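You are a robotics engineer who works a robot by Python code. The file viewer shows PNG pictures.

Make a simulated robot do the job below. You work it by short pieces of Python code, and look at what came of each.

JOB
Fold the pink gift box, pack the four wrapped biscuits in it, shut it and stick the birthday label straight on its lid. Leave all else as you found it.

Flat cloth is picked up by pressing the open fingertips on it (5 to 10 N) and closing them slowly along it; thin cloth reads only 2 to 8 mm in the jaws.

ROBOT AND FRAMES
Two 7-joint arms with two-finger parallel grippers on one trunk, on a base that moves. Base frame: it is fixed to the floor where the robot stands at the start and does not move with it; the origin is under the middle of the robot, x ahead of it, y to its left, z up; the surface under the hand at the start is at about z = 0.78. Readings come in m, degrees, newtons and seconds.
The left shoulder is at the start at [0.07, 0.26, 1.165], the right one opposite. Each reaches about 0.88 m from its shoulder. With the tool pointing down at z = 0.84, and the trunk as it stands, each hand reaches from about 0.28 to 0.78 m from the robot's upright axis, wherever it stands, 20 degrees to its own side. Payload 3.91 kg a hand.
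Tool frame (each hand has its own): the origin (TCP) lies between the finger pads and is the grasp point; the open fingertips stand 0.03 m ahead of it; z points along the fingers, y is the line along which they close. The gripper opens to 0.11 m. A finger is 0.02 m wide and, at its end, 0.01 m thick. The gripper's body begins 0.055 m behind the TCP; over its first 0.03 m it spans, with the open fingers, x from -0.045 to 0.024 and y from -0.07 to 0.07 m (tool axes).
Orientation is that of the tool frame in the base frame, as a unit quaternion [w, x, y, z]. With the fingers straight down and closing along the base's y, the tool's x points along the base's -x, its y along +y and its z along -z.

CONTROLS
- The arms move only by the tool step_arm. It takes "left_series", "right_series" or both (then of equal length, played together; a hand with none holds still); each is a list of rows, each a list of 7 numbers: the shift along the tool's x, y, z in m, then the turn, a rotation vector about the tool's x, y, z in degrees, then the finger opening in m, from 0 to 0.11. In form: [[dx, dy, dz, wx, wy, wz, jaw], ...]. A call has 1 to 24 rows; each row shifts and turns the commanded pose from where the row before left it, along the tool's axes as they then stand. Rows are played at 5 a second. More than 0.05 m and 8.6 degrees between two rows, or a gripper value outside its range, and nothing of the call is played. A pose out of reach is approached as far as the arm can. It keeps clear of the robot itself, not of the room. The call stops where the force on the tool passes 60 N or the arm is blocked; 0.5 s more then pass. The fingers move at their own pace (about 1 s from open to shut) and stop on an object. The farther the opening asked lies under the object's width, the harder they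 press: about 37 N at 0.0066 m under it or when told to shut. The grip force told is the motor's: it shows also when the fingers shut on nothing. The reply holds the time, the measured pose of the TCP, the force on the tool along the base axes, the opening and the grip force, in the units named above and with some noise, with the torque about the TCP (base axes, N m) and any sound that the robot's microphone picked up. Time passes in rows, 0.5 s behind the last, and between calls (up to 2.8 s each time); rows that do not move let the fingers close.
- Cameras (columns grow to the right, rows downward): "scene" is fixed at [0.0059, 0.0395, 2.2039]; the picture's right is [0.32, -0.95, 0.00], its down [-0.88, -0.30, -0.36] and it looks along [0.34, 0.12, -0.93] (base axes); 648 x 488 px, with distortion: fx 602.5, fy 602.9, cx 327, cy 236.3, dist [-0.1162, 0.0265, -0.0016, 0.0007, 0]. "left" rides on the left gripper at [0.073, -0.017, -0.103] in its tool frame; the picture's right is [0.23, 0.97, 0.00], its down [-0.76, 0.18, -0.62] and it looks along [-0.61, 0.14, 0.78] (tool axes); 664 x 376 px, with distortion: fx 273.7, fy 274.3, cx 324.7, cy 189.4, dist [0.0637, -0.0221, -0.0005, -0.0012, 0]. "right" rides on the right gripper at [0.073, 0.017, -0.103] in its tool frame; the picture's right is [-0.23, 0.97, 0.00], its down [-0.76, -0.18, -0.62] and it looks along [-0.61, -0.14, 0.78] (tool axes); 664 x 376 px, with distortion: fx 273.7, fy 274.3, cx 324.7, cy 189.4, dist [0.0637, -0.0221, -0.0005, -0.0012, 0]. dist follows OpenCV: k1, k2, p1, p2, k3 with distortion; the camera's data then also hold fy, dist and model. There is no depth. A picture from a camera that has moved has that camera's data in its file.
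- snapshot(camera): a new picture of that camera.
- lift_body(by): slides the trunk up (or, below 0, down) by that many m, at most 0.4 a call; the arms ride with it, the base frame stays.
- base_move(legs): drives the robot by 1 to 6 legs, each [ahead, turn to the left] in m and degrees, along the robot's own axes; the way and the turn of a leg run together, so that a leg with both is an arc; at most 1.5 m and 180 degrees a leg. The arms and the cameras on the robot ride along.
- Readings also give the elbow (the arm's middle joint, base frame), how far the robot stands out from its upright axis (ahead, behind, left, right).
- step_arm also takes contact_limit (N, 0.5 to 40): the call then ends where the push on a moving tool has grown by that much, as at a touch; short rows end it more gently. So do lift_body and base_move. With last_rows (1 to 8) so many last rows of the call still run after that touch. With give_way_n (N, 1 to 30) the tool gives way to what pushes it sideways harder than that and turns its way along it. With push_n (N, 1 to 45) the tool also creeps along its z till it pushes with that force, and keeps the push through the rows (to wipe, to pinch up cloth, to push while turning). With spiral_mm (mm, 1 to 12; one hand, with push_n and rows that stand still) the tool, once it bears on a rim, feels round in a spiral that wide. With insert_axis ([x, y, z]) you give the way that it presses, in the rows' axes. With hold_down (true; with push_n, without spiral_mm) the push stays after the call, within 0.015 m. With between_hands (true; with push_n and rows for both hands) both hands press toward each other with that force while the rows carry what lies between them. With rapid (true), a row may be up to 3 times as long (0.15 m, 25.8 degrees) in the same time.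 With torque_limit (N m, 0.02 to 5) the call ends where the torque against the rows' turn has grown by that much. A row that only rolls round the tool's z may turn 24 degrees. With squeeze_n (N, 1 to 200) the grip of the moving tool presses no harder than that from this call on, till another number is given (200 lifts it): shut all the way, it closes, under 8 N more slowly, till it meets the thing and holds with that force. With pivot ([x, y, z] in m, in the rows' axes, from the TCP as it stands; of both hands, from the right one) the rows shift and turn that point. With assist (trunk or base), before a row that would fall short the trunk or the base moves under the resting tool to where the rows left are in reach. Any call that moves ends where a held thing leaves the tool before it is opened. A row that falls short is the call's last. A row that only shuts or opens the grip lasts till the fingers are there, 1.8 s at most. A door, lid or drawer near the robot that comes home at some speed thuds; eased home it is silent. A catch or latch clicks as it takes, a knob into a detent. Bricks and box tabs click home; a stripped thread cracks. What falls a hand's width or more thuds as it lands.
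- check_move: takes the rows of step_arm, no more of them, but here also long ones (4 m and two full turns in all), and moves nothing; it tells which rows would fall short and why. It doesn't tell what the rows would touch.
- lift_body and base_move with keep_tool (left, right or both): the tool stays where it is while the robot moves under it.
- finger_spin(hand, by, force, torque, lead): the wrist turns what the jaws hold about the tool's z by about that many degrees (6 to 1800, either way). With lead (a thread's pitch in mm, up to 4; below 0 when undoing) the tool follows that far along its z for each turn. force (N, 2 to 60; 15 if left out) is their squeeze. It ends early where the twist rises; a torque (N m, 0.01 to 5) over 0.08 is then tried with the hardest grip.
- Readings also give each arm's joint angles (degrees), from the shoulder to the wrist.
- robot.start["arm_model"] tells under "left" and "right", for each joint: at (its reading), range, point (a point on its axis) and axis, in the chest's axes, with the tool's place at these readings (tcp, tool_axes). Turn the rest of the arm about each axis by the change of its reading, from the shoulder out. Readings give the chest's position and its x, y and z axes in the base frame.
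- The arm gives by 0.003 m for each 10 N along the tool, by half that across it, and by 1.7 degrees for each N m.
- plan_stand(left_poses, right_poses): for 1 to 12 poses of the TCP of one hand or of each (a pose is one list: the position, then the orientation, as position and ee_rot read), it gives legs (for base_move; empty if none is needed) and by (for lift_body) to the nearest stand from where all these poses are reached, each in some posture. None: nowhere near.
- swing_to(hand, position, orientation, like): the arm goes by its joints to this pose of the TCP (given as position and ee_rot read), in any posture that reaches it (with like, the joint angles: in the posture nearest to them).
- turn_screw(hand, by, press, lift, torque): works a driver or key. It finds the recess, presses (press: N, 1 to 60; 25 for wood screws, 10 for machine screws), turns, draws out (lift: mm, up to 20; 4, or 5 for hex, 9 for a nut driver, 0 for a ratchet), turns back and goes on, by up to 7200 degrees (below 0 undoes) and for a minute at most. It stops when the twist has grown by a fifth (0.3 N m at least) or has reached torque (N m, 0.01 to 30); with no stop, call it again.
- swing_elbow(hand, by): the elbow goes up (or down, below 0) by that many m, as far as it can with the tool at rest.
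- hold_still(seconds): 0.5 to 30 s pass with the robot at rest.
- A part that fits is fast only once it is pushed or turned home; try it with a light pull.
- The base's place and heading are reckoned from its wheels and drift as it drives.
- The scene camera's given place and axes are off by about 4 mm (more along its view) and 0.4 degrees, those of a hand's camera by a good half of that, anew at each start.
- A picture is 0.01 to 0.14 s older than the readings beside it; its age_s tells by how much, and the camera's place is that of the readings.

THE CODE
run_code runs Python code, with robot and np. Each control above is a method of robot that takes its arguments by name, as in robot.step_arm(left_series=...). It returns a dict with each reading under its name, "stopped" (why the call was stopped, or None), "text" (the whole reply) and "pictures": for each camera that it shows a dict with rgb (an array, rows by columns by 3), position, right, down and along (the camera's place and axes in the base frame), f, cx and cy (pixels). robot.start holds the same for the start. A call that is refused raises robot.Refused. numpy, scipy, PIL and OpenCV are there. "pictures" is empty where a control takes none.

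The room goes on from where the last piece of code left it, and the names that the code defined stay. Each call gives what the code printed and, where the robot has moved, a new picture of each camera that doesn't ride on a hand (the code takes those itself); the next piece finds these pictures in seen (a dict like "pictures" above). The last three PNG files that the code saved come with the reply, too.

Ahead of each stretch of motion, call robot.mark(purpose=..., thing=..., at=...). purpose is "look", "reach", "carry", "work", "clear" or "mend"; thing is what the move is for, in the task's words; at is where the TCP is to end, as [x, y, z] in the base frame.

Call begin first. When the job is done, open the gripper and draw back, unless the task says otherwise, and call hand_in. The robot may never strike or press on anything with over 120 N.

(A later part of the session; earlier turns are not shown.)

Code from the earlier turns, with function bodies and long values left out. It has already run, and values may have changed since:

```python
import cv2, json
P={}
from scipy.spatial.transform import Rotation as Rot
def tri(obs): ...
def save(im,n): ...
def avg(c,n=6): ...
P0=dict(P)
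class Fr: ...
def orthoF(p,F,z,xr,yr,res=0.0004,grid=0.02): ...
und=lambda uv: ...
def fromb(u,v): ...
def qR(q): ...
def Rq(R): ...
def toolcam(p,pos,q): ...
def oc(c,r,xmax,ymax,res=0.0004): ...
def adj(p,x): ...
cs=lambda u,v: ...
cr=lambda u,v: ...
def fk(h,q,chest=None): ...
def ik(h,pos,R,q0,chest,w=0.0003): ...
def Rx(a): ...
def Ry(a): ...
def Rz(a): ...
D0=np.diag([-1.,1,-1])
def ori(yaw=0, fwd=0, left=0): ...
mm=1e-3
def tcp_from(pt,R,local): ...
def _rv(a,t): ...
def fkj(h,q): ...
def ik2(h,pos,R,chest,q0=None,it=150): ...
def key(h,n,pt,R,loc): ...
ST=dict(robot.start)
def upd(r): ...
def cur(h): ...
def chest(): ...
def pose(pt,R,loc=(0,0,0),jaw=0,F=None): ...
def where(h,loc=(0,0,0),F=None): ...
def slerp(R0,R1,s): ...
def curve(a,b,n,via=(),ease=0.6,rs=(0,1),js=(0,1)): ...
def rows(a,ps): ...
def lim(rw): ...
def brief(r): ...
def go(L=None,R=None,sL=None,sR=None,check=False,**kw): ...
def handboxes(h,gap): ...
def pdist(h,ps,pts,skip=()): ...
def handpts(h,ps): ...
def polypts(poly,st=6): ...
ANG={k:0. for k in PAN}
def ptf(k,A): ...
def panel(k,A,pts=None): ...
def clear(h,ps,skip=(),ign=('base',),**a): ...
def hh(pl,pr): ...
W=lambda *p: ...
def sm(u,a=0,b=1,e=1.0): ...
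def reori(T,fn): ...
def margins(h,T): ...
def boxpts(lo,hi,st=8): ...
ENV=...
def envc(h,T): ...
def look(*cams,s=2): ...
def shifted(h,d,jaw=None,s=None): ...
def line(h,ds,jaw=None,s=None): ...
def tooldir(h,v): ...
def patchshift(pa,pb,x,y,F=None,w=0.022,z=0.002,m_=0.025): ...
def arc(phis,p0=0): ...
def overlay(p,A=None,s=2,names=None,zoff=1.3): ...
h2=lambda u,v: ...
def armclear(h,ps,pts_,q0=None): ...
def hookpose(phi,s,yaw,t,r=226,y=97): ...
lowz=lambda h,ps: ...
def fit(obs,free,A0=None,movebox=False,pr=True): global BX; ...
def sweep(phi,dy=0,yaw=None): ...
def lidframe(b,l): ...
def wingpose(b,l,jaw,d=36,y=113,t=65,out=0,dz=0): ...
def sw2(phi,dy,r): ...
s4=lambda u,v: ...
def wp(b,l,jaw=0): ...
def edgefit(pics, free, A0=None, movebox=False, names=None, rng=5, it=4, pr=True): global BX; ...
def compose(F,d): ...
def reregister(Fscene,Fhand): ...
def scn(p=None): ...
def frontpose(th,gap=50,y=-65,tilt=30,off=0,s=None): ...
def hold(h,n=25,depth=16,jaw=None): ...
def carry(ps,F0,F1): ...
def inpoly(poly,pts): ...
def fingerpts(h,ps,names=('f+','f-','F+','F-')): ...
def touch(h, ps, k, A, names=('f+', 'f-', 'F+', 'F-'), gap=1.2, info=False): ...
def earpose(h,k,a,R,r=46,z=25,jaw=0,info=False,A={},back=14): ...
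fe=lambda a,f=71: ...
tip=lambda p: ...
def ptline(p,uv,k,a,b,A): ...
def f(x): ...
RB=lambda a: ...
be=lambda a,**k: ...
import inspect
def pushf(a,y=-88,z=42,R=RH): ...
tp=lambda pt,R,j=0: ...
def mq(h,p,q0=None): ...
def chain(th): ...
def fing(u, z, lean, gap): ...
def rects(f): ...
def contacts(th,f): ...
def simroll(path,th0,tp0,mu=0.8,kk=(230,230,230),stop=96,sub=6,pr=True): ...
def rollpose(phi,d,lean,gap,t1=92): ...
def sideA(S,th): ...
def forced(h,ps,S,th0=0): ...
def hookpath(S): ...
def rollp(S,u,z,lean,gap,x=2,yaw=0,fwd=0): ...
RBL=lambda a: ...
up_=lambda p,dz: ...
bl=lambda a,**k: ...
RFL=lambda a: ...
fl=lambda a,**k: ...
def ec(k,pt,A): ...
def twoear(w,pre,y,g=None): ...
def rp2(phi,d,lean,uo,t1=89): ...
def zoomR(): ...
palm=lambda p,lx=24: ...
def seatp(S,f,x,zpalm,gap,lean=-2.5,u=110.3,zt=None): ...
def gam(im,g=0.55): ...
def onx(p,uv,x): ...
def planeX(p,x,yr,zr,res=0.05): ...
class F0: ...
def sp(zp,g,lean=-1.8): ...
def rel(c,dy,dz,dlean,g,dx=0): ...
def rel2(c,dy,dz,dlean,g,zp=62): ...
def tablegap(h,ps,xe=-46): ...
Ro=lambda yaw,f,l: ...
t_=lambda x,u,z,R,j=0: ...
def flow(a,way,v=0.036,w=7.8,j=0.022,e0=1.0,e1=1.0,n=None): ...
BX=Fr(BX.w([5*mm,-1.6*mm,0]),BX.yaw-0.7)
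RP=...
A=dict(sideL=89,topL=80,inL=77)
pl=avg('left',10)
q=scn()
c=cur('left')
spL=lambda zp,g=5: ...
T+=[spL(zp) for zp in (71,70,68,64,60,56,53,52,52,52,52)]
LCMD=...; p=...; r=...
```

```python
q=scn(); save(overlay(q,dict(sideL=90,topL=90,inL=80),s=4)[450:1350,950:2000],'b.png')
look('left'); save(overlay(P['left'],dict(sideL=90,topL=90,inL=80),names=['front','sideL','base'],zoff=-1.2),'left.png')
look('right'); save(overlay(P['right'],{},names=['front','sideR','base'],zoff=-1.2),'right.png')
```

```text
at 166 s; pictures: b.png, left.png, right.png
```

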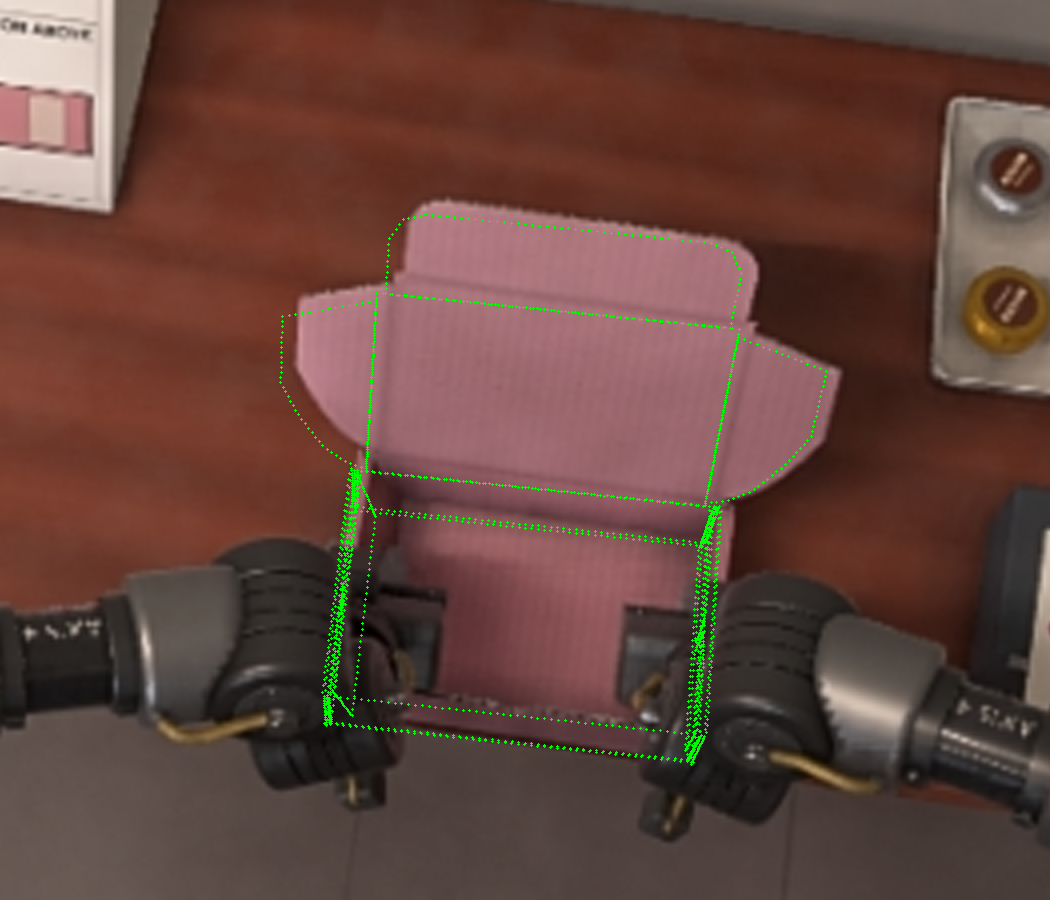

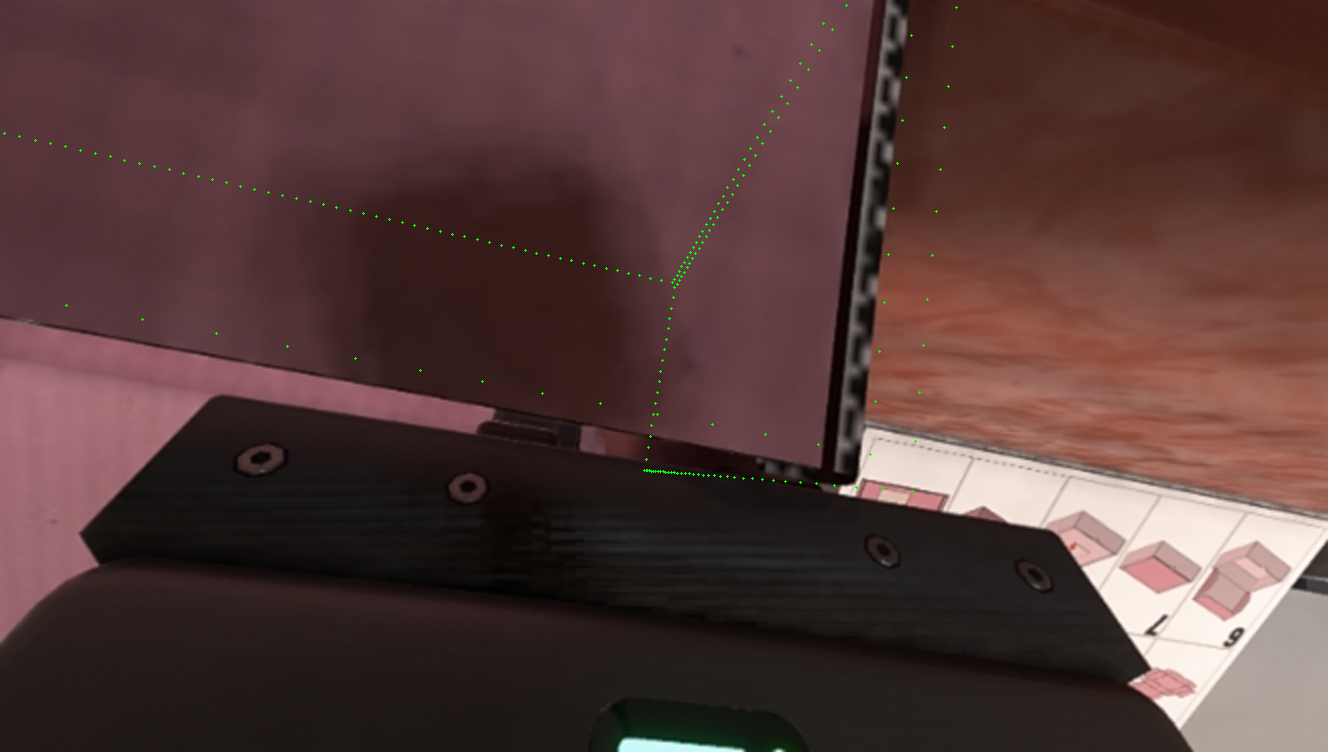

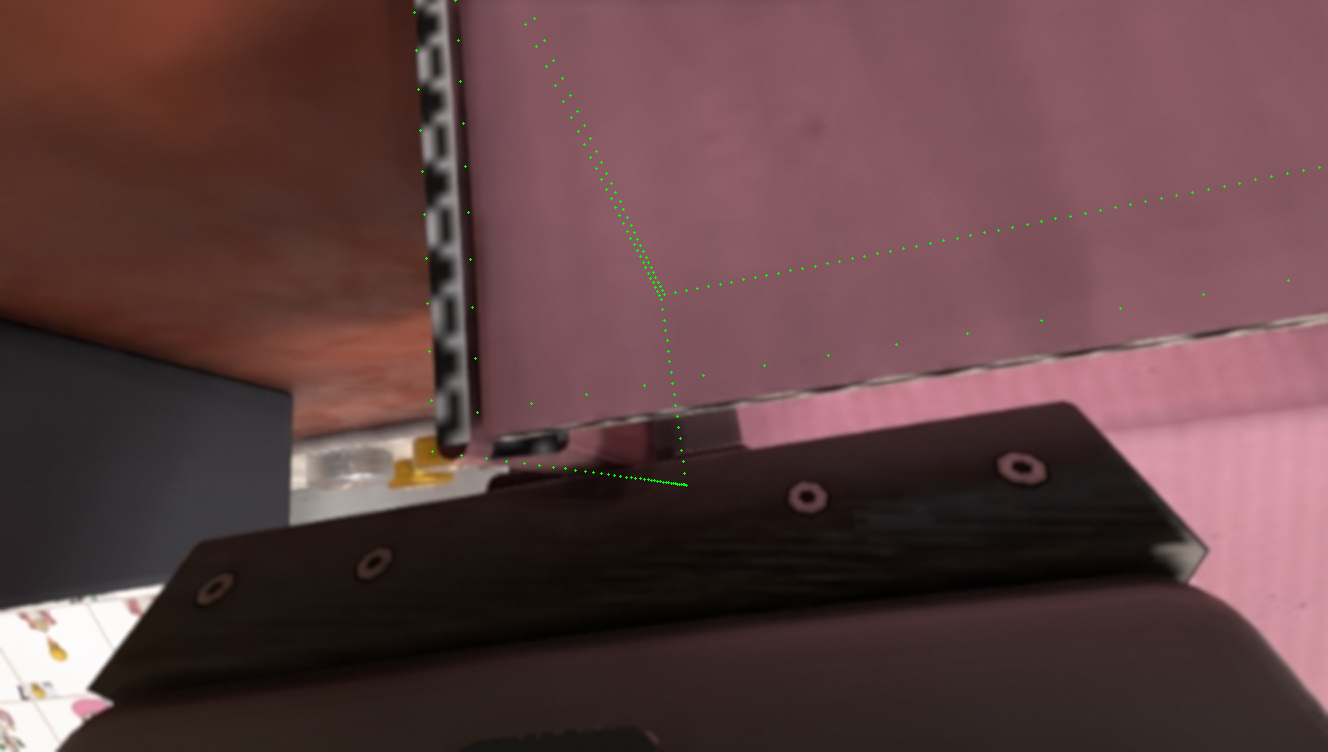

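```python
obs2=[(q,s4(840,371),'wingR',(249,-155)),(q,s4(300,297),'wingL',(249,155)),(q,s4(395,273),'lid',(273,102)),(q,s4(756,323),'lid',(273,-102)),(q,s4(735,508),'sideR',(73.5,-176,-1.2)),(q,s4(358,450),'sideL',(73.5,176,-1.2))]
a2,d2=fit(obs2,['lid'],A0=dict(sideL=90),movebox=True)
pl=P['left']; pr_=P['right']
def ray_at_x(p,uv,x):
    c=cur('left'); a=BX.l(p['position'])*1000
    und=cv2.undistortPoints(np.array([[uv]],float),np.array([[273.7,0,324.7],[0,274.3,189.4],[0,0,1]]),np.array([0.0637,-0.0221,-0.0005,-0.0012,0]))[0,0]
    d=BX.R.T@(np.array(p['along'])+und[0]*np.array(p['right'])+und[1]*np.array(p['down'])); return (a+d*(x-a[0])/d[0]).round(1)
for x in (-69.5,-65,-60): print(x,'L',ray_at_x(pl,h2(858,470),x),ray_at_x(pl,h2(910,2),x),'R',ray_at_x(pr_,h2(438,447),x),ray_at_x(pr_,h2(415,2),x))
for h in ('left','right'):
    c=cur(h); print(h,np.degrees(Rot.from_matrix(BX.R.T@c[1]@ori(0,42,0).T).as_rotvec()).round(2))
```

```text
{'lid': -24.7} [ 5.73 -2.94 -2.55] res [ 0.1 -0.1  0.1 -0.6  0.   0.2 -0.3  0.4 -0.4 -0.4  0.4  0.6]
-69.5 L [-69.5 108.9  64.2] [-69.5 109.   24.4] R [ -69.5 -112.7   64.8] [ -69.5 -113.    26.4]
-65 L [-65.  111.4  63.8] [-65.  111.5  19.4] R [ -65.  -115.5   64. ] [ -65.  -115.8   20.8]
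-60 L [-60.  114.1  63.4] [-60.  114.2  13.8] R [ -60.  -118.5   63.2] [ -60.  -118.9   14.7]
left [-0.83  0.08 -1.17]
right [-1.33  3.3  -0.62]
at 166 s; pictures: none, as the robot has not moved
```

```python
BX=Fr(BX.w([5.7*mm,-2*mm,0]),BX.yaw-2.5); ANG.update(lid=-24.5,sideL=90.,topL=90.,inL=90.)
c=cur('right'); Rr=BX.R@Rz(-1.3)@BX.R.T
R1=(c[0]+BX.R@np.array([1.0,0,-4])*mm,Rr@c[1],0.0)
spL=lambda zp,g=0,u=107.6: seatp('L',42,36,zp,g,lean=-1.3,u=u+max(0,68-zp)*0.12+1.1)
print(where('left',(0,0,30)),tip(LCMD))
T=[spL(62,0,105.5),spL(71,0,106.5),spL(72),spL(72),spL(72),spL(71),spL(68),spL(64),spL(60),spL(56),spL(53),spL(53),spL(53)]
r=go(L=T,sL=LCMD,R=[R1]*len(T),squeeze_n=22); LCMD=T[-1]; RCMD=R1
print(palm(cur('left')),where('left',(0,0,30))); print([k for k in r if not k.startswith(('left','right'))])
p=avg('left',4); P['left']=p; save(planeX(p,-66,(84,124),(46,76),0.04),'b.png')
```

```text
[ 24.4 105.3  16.1] [ 25. 115.   3.]
t 168.9 stopped None
left joints allow a turn about the tool's z of: [350.0, -200.0] | right joints allow a turn about the tool's z of: [210.0, -360.0]
  left tcp [ 15.7 110.3  39.4] F [-3.   8.4 32.6] T [-0.5   0.67 -0.5 ] gap 0.0144 grip 19.4 q [ 75  19 -96  96 -61 -54 151]
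  right tcp [  16.3 -109.5   36.1] F [ 9.7 -1.5 15.7] T [-0.04  1.07 -0.51] gap 0.0097 grip 21.3 q [ 76  17 -96  95 -72 -52 164]
[-38.8 111.3  64.4] [ 35.7 109.9  17. ]
['stopped', 'text', 't', 'trunk travel left (down, up)', 'robot x, y, heading', 'stands out', 'chest position', 'chest axes', 'pictures']
at 169 s; pictures: scene, b.png
```

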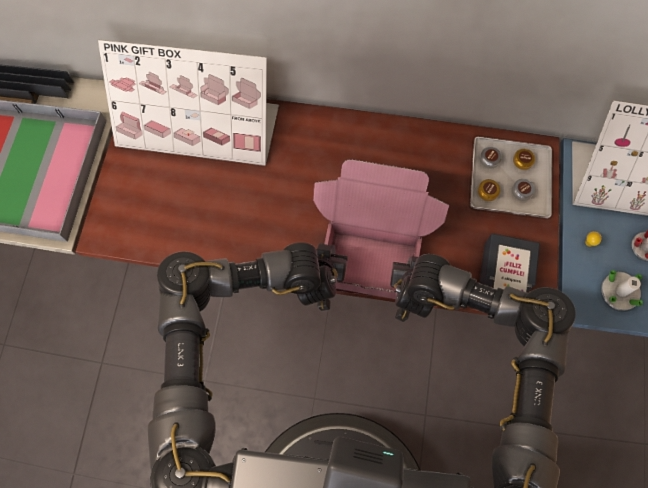

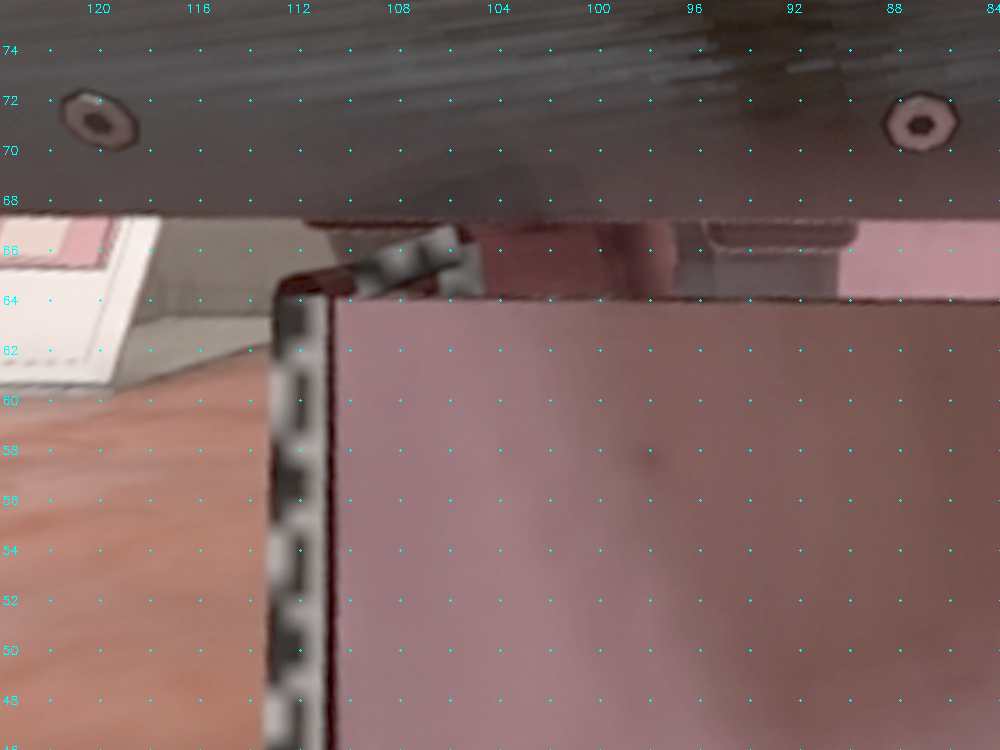

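```python
q=scn(); save(overlay(q,dict(sideL=90,topL=90,inL=85),s=4)[450:1350,950:2000],'b.png')
look('left'); look('right')
save(overlay(P['left'],{},names=['front','sideL','base'],zoff=-1.2),'left.png')
save(overlay(P['right'],{},names=['front','sideR','base'],zoff=-1.2),'right.png')
for h in ('left','right'):
    c=cur(h); print(h,np.degrees(Rot.from_matrix(BX.R.T@c[1]@ori(0,42,0).T).as_rotvec()).round(2),(BX.l(P[h]['position'])*1000).round(1))
```

```text
left [-0.02  0.19 -1.07] [-108.8   93.7   68.6]
right [-1.54  3.33  0.35] [-106.   -89.8   71.3]
at 169 s; pictures: b.png, left.png, right.png
```

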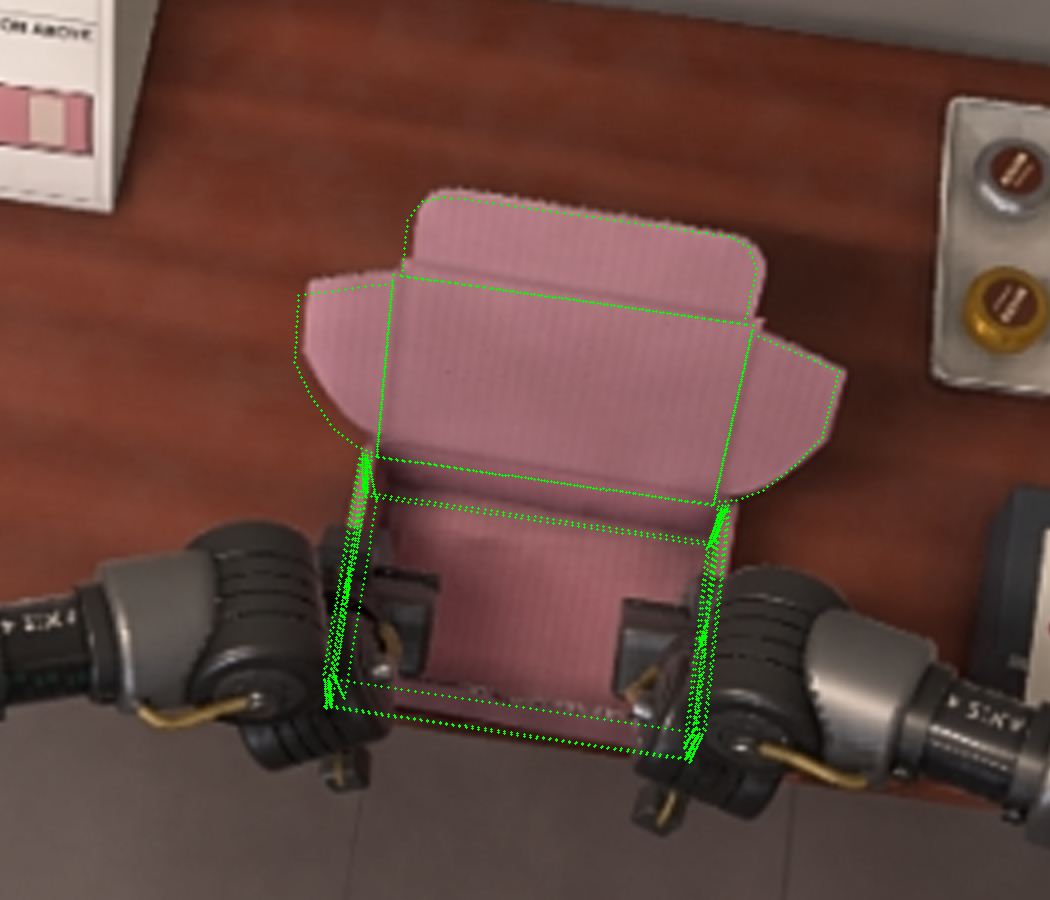

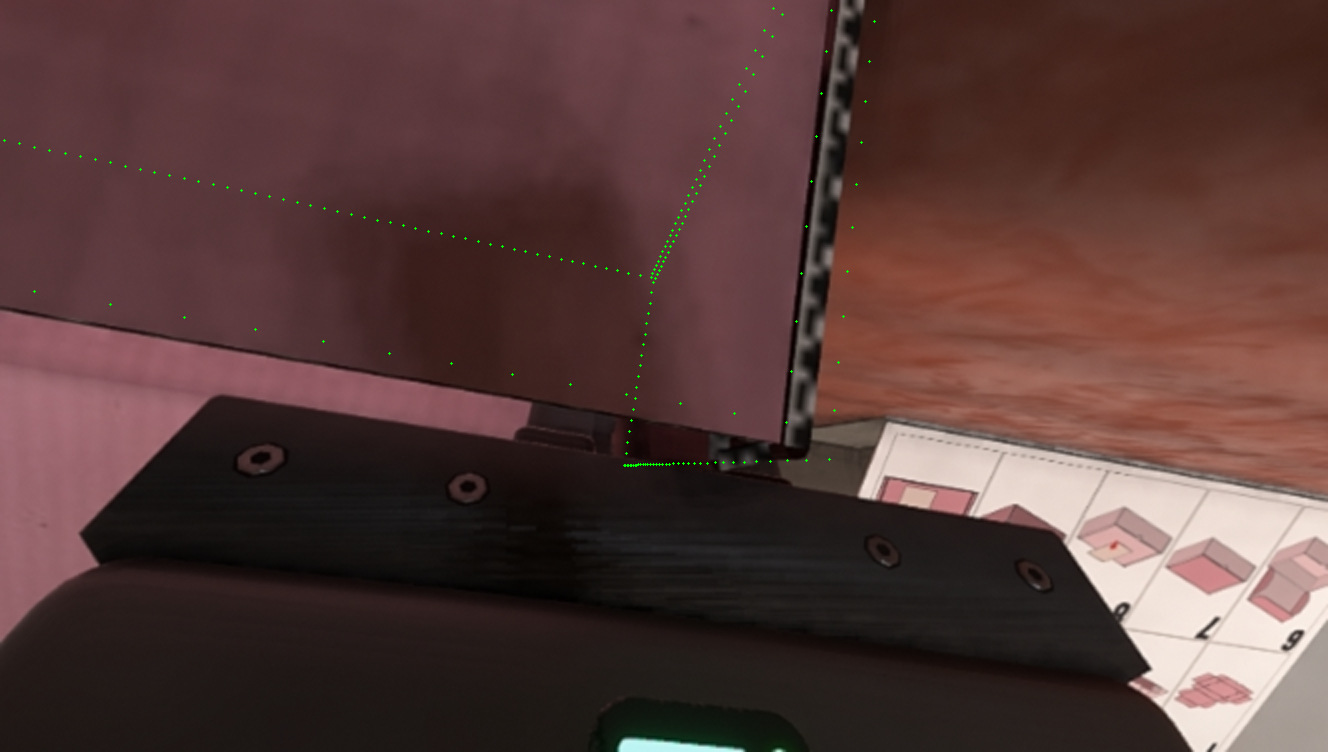

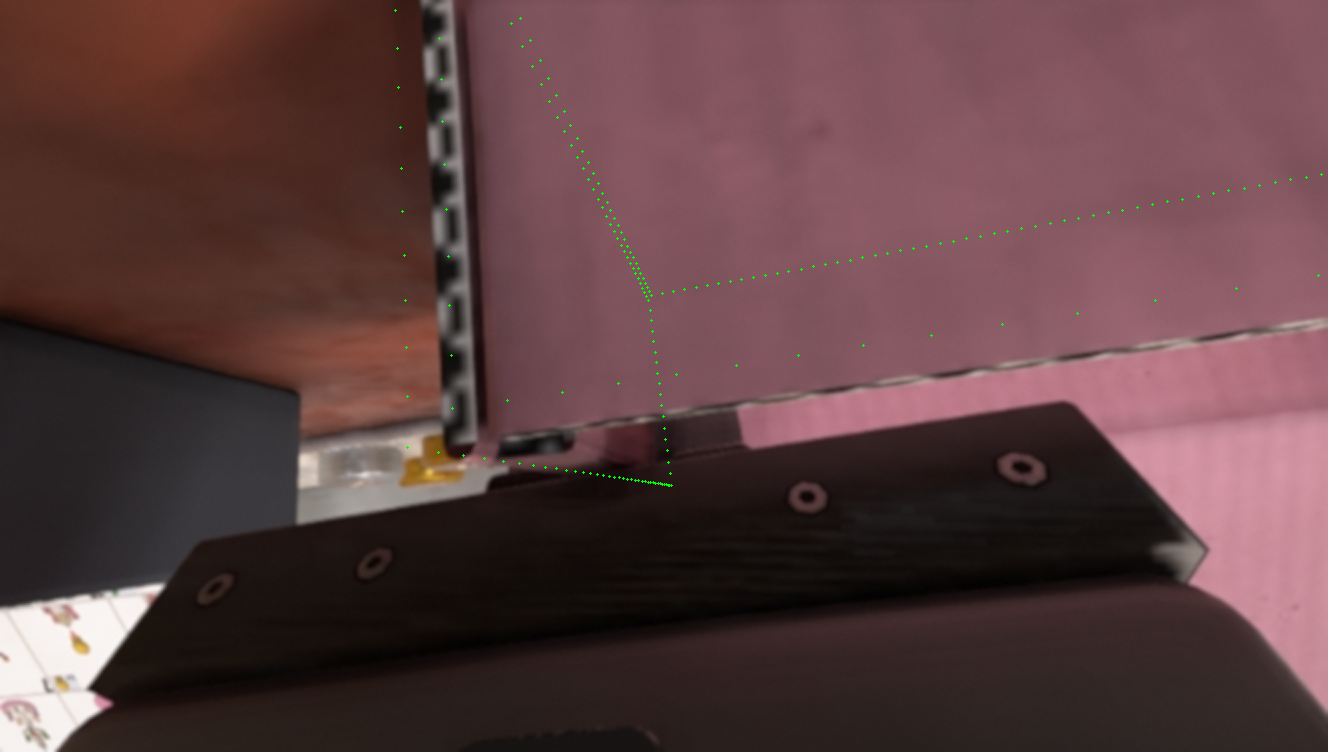

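```python
obs2=[(q,s4(847,373),'wingR',(249,-155)),(q,s4(310,280),'wingL',(249,155)),(q,s4(404,259),'lid',(273,102)),(q,s4(764,319),'lid',(273,-102)),(q,s4(740,506),'sideR',(73.5,-176,-1.2))]
a2,d2=fit(obs2,['lid'],movebox=True)
BX=Fr(BX.w([d2[0]*mm,1.5*mm,0]),BX.yaw+d2[2])
def relh(h,c,d,dlean=0,dyaw=0,g=0):
    a=cur(h); pv=a[0]+a[1]@np.array([24*mm,0,-55*mm]); s=1 if h=='right' else -1
    Rr=BX.R@Rz(dyaw)@Rx(s*dlean)@BX.R.T
    return (pv+Rr@(c[0]-pv)+BX.R@np.array(d,float)*mm,Rr@c[1],g*mm)
T=[relh('left',LCMD,(0,1,7),-0.5,-0.5),relh('left',LCMD,(0,2,12),-1.2,-1.2),relh('left',LCMD,(0,2.5,12),-1.8,-1.5)]
T+=[T[-1]]*5
r=go(L=T,sL=LCMD,squeeze_n=200); LCMD=T[-1]
print(palm(cur('left')),where('left',(0,0,30))); print([k for k in r if not k.startswith(('left','right'))])
p=avg('left',4); P['left']=p; save(planeX(p,-66,(84,124),(46,76),0.04),'b.png')
```

```text
{'lid': -26.0} [ 4.07 -1.23 -1.82] res [ 0.1 -0.7  0.2 -0.2  0.4  0.4 -0.2  0.5 -0.6  0. ]
t 170.6 stopped None
left joints allow a turn about the tool's z of: [350.0, -210.0]
  left tcp [  7.5 110.8  41.3] F [-3.8  4.1  6.3] T [-0.91  0.25 -0.35] gap 0.0089 grip 35.5 q [ 75  19 -96  97 -63 -54 151]
  right tcp [  15.4 -110.9   36.1] F [ 2.5 -2.4 16.5] T [-0.07  0.51 -0.74] gap 0.0096 grip 21.5 q [ 76  17 -96  96 -73 -53 165]
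[-46.8 110.2  66.8] [ 27.3 111.3  18.8]
['stopped', 'text', 't', 'trunk travel left (down, up)', 'robot x, y, heading', 'stands out', 'chest position', 'chest axes', 'pictures']
at 171 s; pictures: scene, b.png
```

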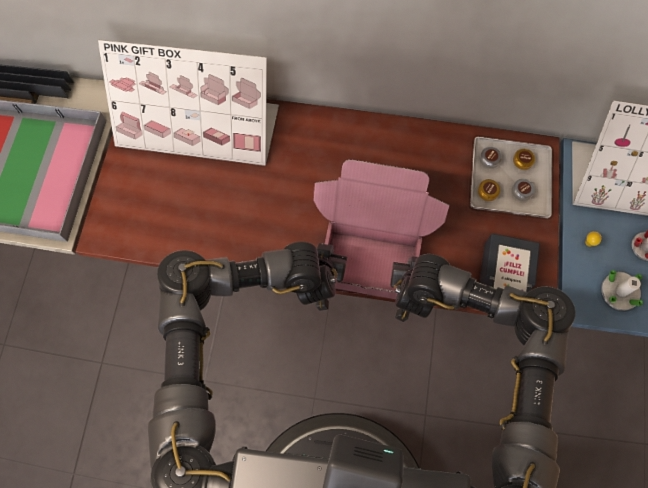

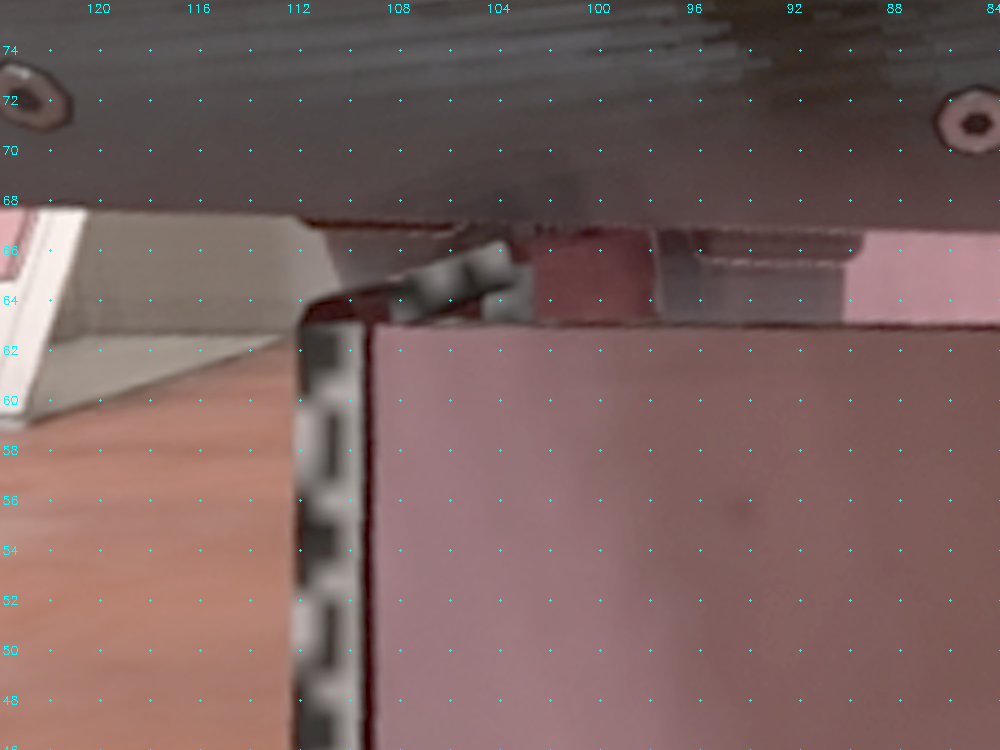

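```python
T=[relh('left',LCMD,(0,0,-1),0.8),relh('left',LCMD,(0,0,-3),1.6)]+[relh('left',LCMD,(0,dy,-dz),1.6) for dy,dz in ((0.3,6),(0.6,9),(1,12),(1.2,14),(1.3,15))]
T+=[T[-1]]*7
r=go(L=T,sL=LCMD,squeeze_n=10); LCMD=T[-1]
print(palm(cur('left')),where('left',(0,0,30))); print([k for k in r if not k.startswith(('left','right'))])
p=avg('left',4); P['left']=p; save(planeX(p,-66,(84,124),(46,76),0.04),'b.png')
```

```text
t 173.5 stopped None
left joints allow a turn about the tool's z of: [350.0, -200.0] | heard: click, click
  left tcp [  7.4 110.2  37.1] F [-3.8  4.2 33.6] T [-0.08  1.21 -0.05] gap 0.0092 grip 11.4 q [ 75  19 -97  96 -61 -53 150]
  right tcp [  15.1 -109.7   35.2] F [ 8.5 -0.1 14.7] T [ 0.01  0.92 -0.67] gap 0.0096 grip 21.1 q [ 76  17 -96  95 -72 -52 164]
[-46.7 109.5  63. ] [ 27.  110.6  14.4]
['stopped', 'text', 't', 'trunk travel left (down, up)', 'robot x, y, heading', 'stands out', 'chest position', 'chest axes', 'heard', 'pictures']
at 174 s; pictures: scene, b.png
```

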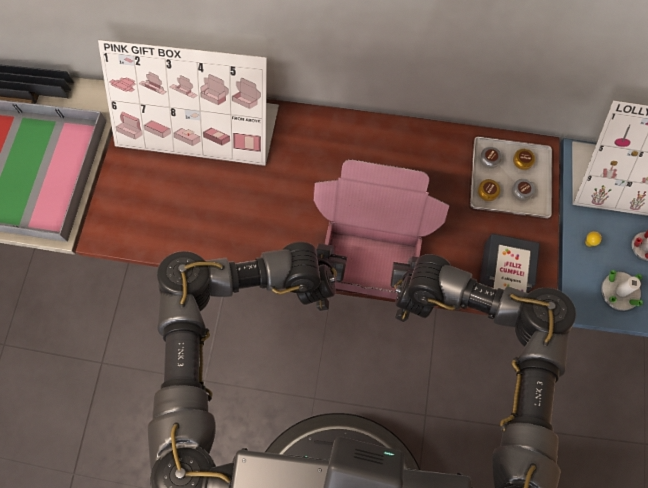

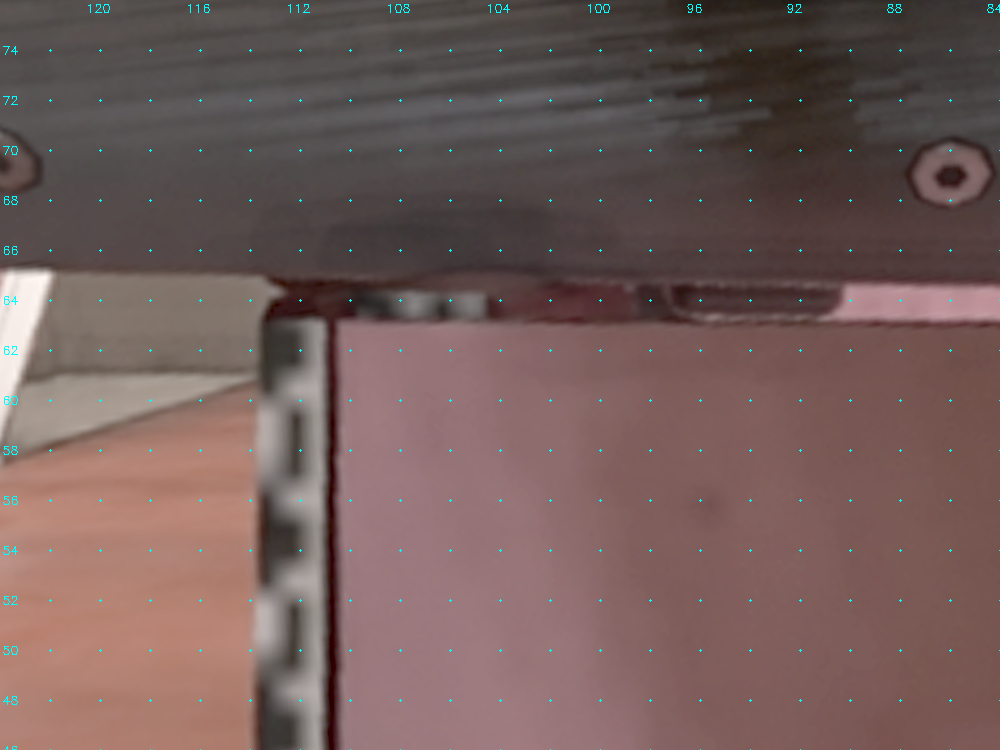

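```python
print(BX.o,BX.yaw,ST['robot x, y, heading'])
cl=cur('left'); cr=cur('right')
mv=lambda c,d,g:(c[0]+BX.R@np.array(d,float)*mm,c[1],g*mm)
# unloaded poses: the measured ones, palms just touching
ss=[0,0.07,0.27,0.55,0.82,0.97,1.0]
LT=[mv(cl,(90*s,0,1.5),0) for s in ss]; RT=[mv(cr,(90*s,0,0.8),0) for s in ss]
LT+=[mv(cl,(90,0,3),20),mv(cl,(89,0,7),36)]; RT+=[mv(cr,(90,0,2.5),20),mv(cr,(89,0,6.5),36)]
r=go(L=LT,R=RT,sL=LCMD,sR=RCMD,check=True)
if 'short' not in r['text']:
    robot.mark(purpose='carry',thing='pink gift box (back from the table edge)',at=[float(v) for v in RT[-1][0]])
    r=go(L=LT,R=RT,sL=LCMD,sR=RCMD,squeeze_n=200)
    BX=Fr(BX.w([90*mm,0,0]),BX.yaw)
    p=avg('left',4); P['left']=p; a=planeX(p,-66,(84,124),(50,76),0.06)
    p=avg('right',4); P['right']=p; b=planeX(p,-66,(-124,-84),(50,76),0.06); save(np.hstack([a,b]),'a.png')
    q=scn(); save(overlay(q,{},s=4)[400:1300,950:2000],'b.png')
```

```text
[0.46853398 0.09305293 0.7808    ] 7.341716620963442 [-0.112, -0.021, 11.8]
left_series 9 (np.float64(0.0252), np.float64(1.35))
right_series 9 (np.float64(0.0252), np.float64(0.42))
every row is in reach
t 176.8 stopped None
left joints allow a turn about the tool's z of: [340.0, -190.0] | right joints allow a turn about the tool's z of: [200.0, -340.0]
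  left tcp [ 95.3 111.4  47.1] F [0.3 0.4 0.3] T [ 0.03 -0.    0.  ] gap 0.0363 grip 0.0 q [ 78  15 -98  77 -50 -41 135]
  right tcp [ 102.  -107.7   41.4] F [ 0.6 -0.4  0.2] T [-0.01  0.    0.01] gap 0.0361 grip 0.0 q [ 79  16 -99  78 -55 -43 143]
at 177 s; pictures: scene, a.png, b.png
```

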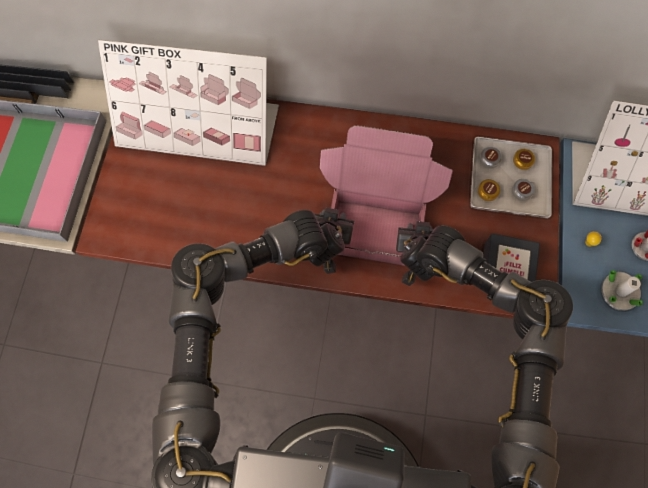

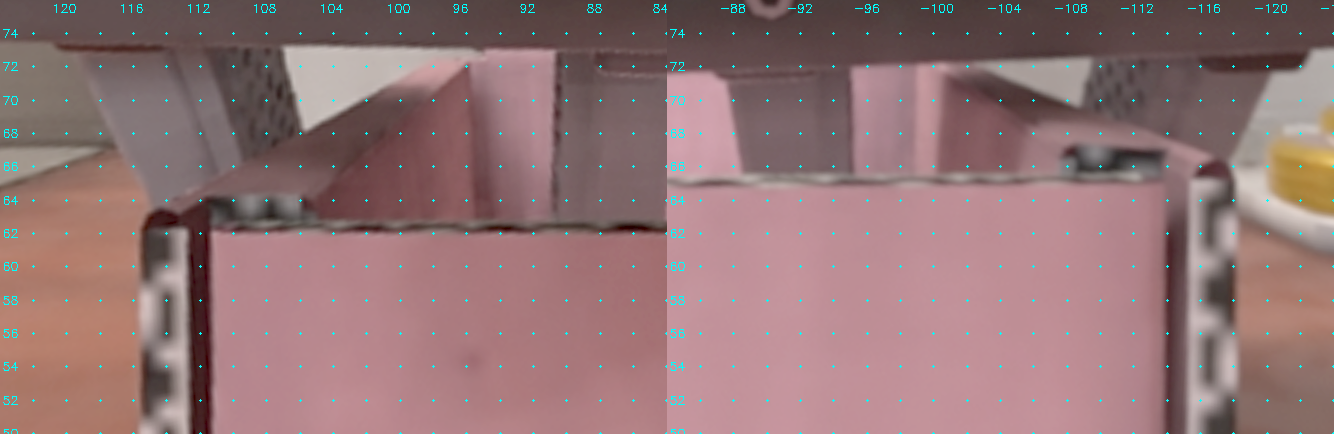

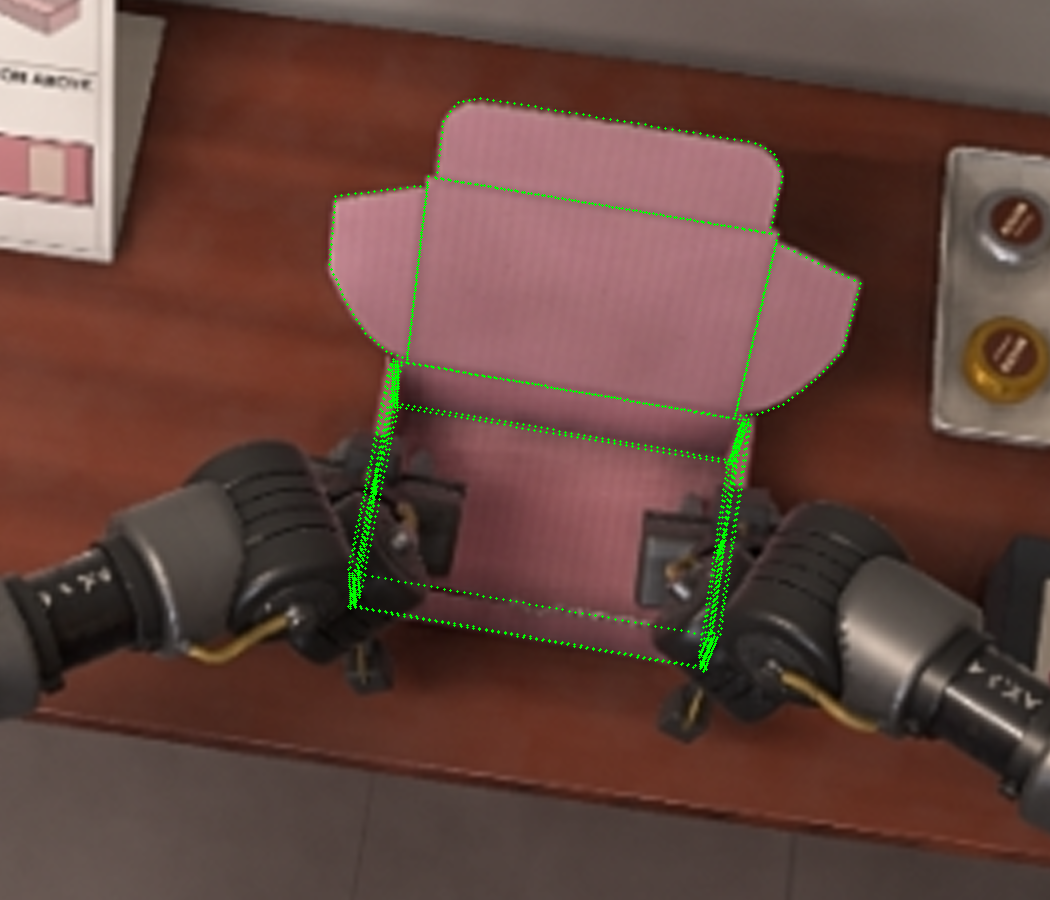

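```python
q=scn(avg('scene',12)); QS=q
class WF: pass
W0=Fr(np.array([0,0,0.7808]),0.0)
im=orthoF(q,W0,0.026,(0.70,0.97),(-0.32,-0.04),res=0.0003,grid=0.02); save(im,'a.png')
im=orthoF(P0['left'],W0,0.026,(0.70,0.97),(-0.32,-0.04),res=0.0003,grid=0.02); save(im,'b.png')
print({k:(np.round(v.min(0),3),np.round(v.max(0),3)) for k,v in ENV.items()})
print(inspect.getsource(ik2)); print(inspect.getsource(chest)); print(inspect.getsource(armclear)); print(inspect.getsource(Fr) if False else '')
```

```text
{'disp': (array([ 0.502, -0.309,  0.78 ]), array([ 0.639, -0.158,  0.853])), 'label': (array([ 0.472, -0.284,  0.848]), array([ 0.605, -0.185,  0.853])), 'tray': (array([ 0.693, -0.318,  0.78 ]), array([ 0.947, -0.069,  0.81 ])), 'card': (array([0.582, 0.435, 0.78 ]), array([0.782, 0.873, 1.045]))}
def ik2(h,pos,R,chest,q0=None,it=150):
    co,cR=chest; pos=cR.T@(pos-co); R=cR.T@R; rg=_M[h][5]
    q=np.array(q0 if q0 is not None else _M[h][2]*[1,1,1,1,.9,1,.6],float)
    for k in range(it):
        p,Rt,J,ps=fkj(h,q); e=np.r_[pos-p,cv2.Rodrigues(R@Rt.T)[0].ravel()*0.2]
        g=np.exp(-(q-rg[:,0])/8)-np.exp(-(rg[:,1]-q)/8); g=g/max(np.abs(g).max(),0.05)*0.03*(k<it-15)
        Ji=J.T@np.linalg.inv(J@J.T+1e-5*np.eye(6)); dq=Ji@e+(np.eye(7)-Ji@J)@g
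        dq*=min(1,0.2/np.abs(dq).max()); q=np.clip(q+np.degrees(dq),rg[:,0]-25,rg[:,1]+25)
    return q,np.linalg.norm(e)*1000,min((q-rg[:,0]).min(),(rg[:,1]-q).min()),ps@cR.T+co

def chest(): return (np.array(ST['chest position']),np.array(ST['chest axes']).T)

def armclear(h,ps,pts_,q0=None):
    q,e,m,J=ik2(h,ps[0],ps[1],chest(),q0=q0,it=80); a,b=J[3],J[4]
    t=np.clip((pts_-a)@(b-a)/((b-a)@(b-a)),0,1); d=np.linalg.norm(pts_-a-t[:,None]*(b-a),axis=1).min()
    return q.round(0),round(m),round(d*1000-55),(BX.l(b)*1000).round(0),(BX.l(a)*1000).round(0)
at 177 s; pictures: a.png, b.png
```

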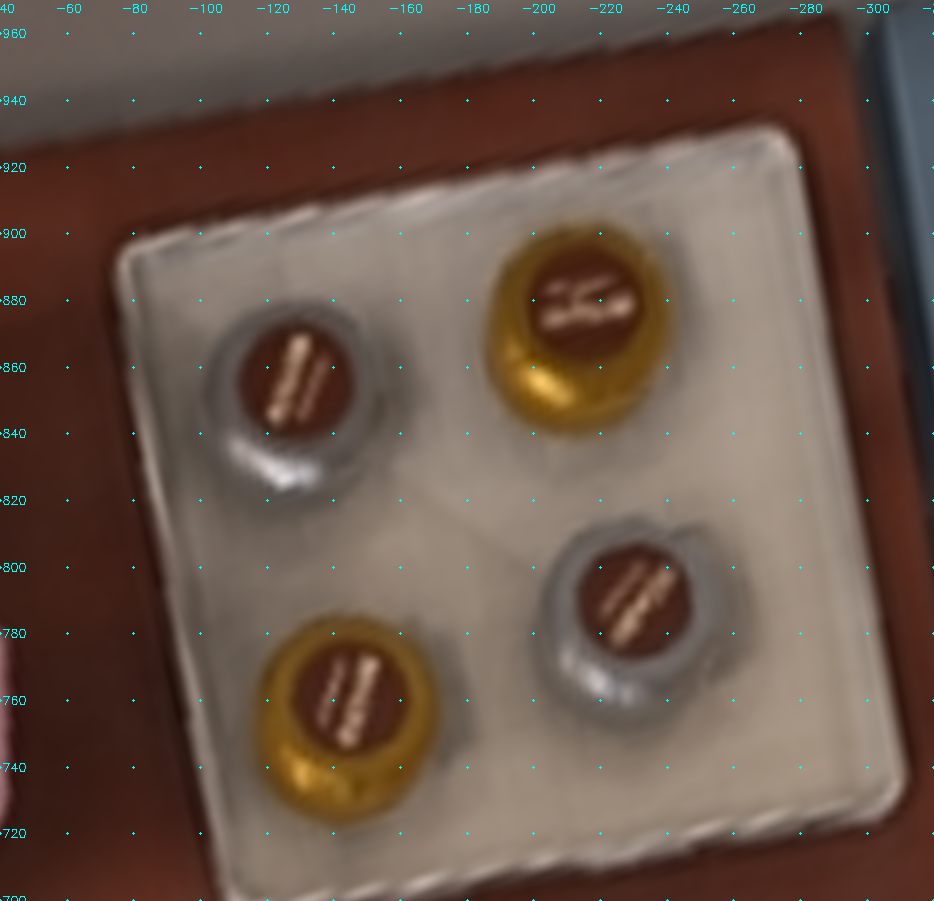

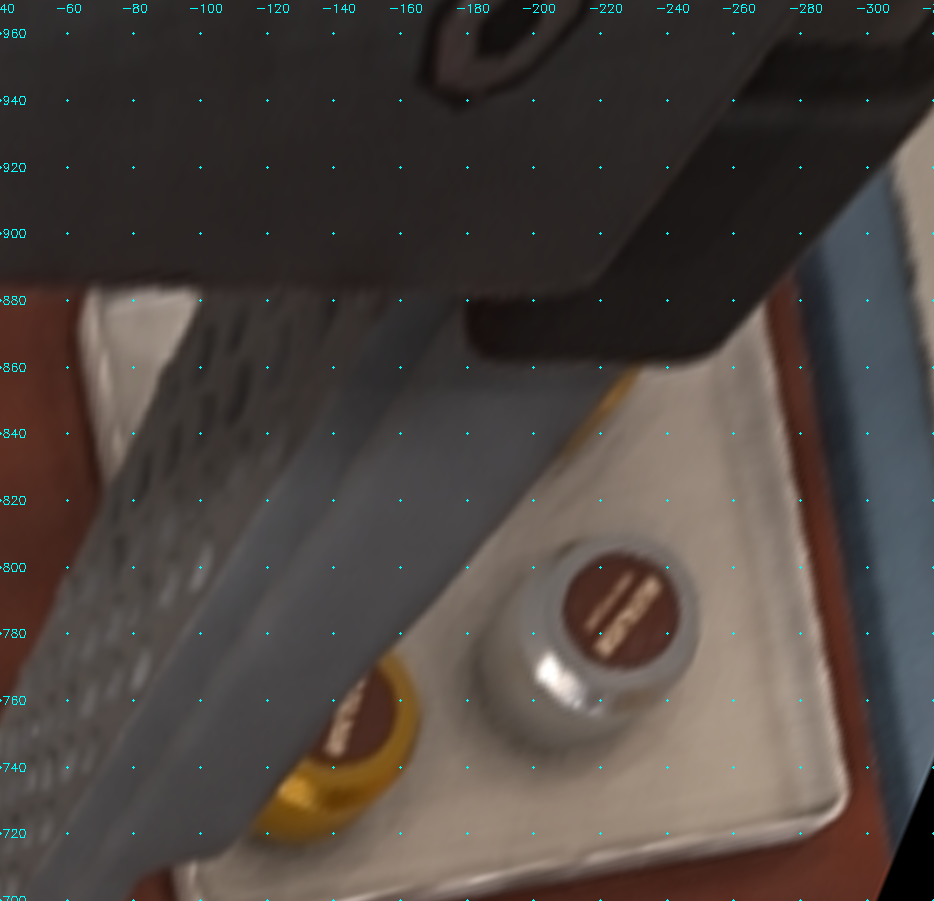

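```python
BIS={'A':(760,-142),'B':(789,-227.5),'C':(855.5,-126),'D':(878.5,-212.5)}
bxy=lambda w:(BX.l(np.array([[w[0]*mm,w[1]*mm,0.7808]]))[0]*1000).round(1)
for k,v in BIS.items(): print(k,bxy(v))
x0,y0,h0=ST['robot x, y, heading']; C0=chest()
def chest_at(x,y,hd,dz=0):
    Rr=Rz(hd-h0); return (Rr@(C0[0]-[x0,y0,0])+[x,y,dz],Rr@C0[1])
def drive(a,t):
    hm=np.radians(h0+t/2); ch=a*(np.sinc(t/360) if t else 1); return x0+ch*np.cos(hm),y0+ch*np.sin(hm),h0+t
qR0=np.array(ST['right_joint angles'],float)
def mg(h,p,ch,q0=None):
    q,e,m,_=ik2(h,p[0],p[1],ch,q0=np.array(ST[h+'_joint angles'],float) if q0 is None else q0,it=100); return int(m) if e<1 else -99
for adv,turn in ((0.14,-4),(0.17,-4),(0.20,-4),(0.23,-4),(0.20,-12)):
    ch=chest_at(*drive(adv,turn)); print(adv,turn,np.round(drive(adv,turn),3))
    for yaw,f in ((0,15),(15,15),(25,15),(15,22)):
        R=Rz(yaw)@ori(0,f,0)
        print('   ',yaw,f,[mg('right',tp([*bxy(v)[:2],8],R),ch) for v in BIS.values()],[mg('right',tp([x,y,z],R),ch) for x,y,z in ((38,45,8),(38,-45,8),(-24,45,8),(-24,-45,8),(-24,45,90))])
```

```text
A [ 169.  -270.4    0. ]
B [ 186.9 -358.9    0. ]
C [ 265.8 -266.7    0. ]
D [ 277.6 -355.4    0. ]
0.14 -4 [2.6e-02 3.0e-03 7.8e+00]
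    0 15 [26, 27, -99, -99] [8, 5, -4, -7, -10]
    15 15 [28, 29, -99, -99] [12, 17, 7, 5, 1]
    25 15 [29, 29, -99, -99] [13, 24, 15, 15, 9]
    15 22 [32, 34, 4, -99] [15, 16, 4, 3, -3]
0.17 -4 [0.055 0.008 7.8  ]
    0 15 [25, 27, 3, -13] [2, 0, -11, -15, -17]
    15 15 [28, 29, 5, -14] [13, 12, 1, 0, -4]
    25 15 [29, 30, 2, -22] [15, 21, 10, 9, 4]
    15 22 [32, 34, 33, 23] [11, 10, -2, -4, -9]
0.2 -4 [0.085 0.013 7.8  ]
    0 15 [25, 27, 26, 24] [-3, -7, -18, -22, -24]
    15 15 [28, 29, 28, 22] [7, 6, -4, -7, -11]
    25 15 [30, 30, 29, 18] [15, 16, 4, 3, -1]
    15 22 [31, 33, 32, 34] [4, 3, -9, -12, -17]
0.23 -4 [0.115 0.018 7.8  ]
    0 15 [23, 27, 26, 27] [-10, -14, -99, -99, -99]
    15 15 [28, 29, 28, 29] [1, 0, -11, -14, -18]
    25 15 [29, 30, 29, 29] [10, 10, -1, -3, -8]
    15 22 [31, 33, 32, 34] [-2, -3, -18, -22, -25]
0.2 -12 [ 0.087 -0.001 -0.2  ]
    0 15 [25, 27, -9, -24] [0, 1, -7, -13, -14]
    15 15 [28, 29, -6, -99] [2, 13, 3, 1, -2]
    25 15 [29, 30, -7, -99] [4, 17, 5, 11, 5]
    15 22 [31, 33, 23, 16] [5, 11, 0, -2, -7]
at 177 s; pictures: none, as the robot has not moved
```

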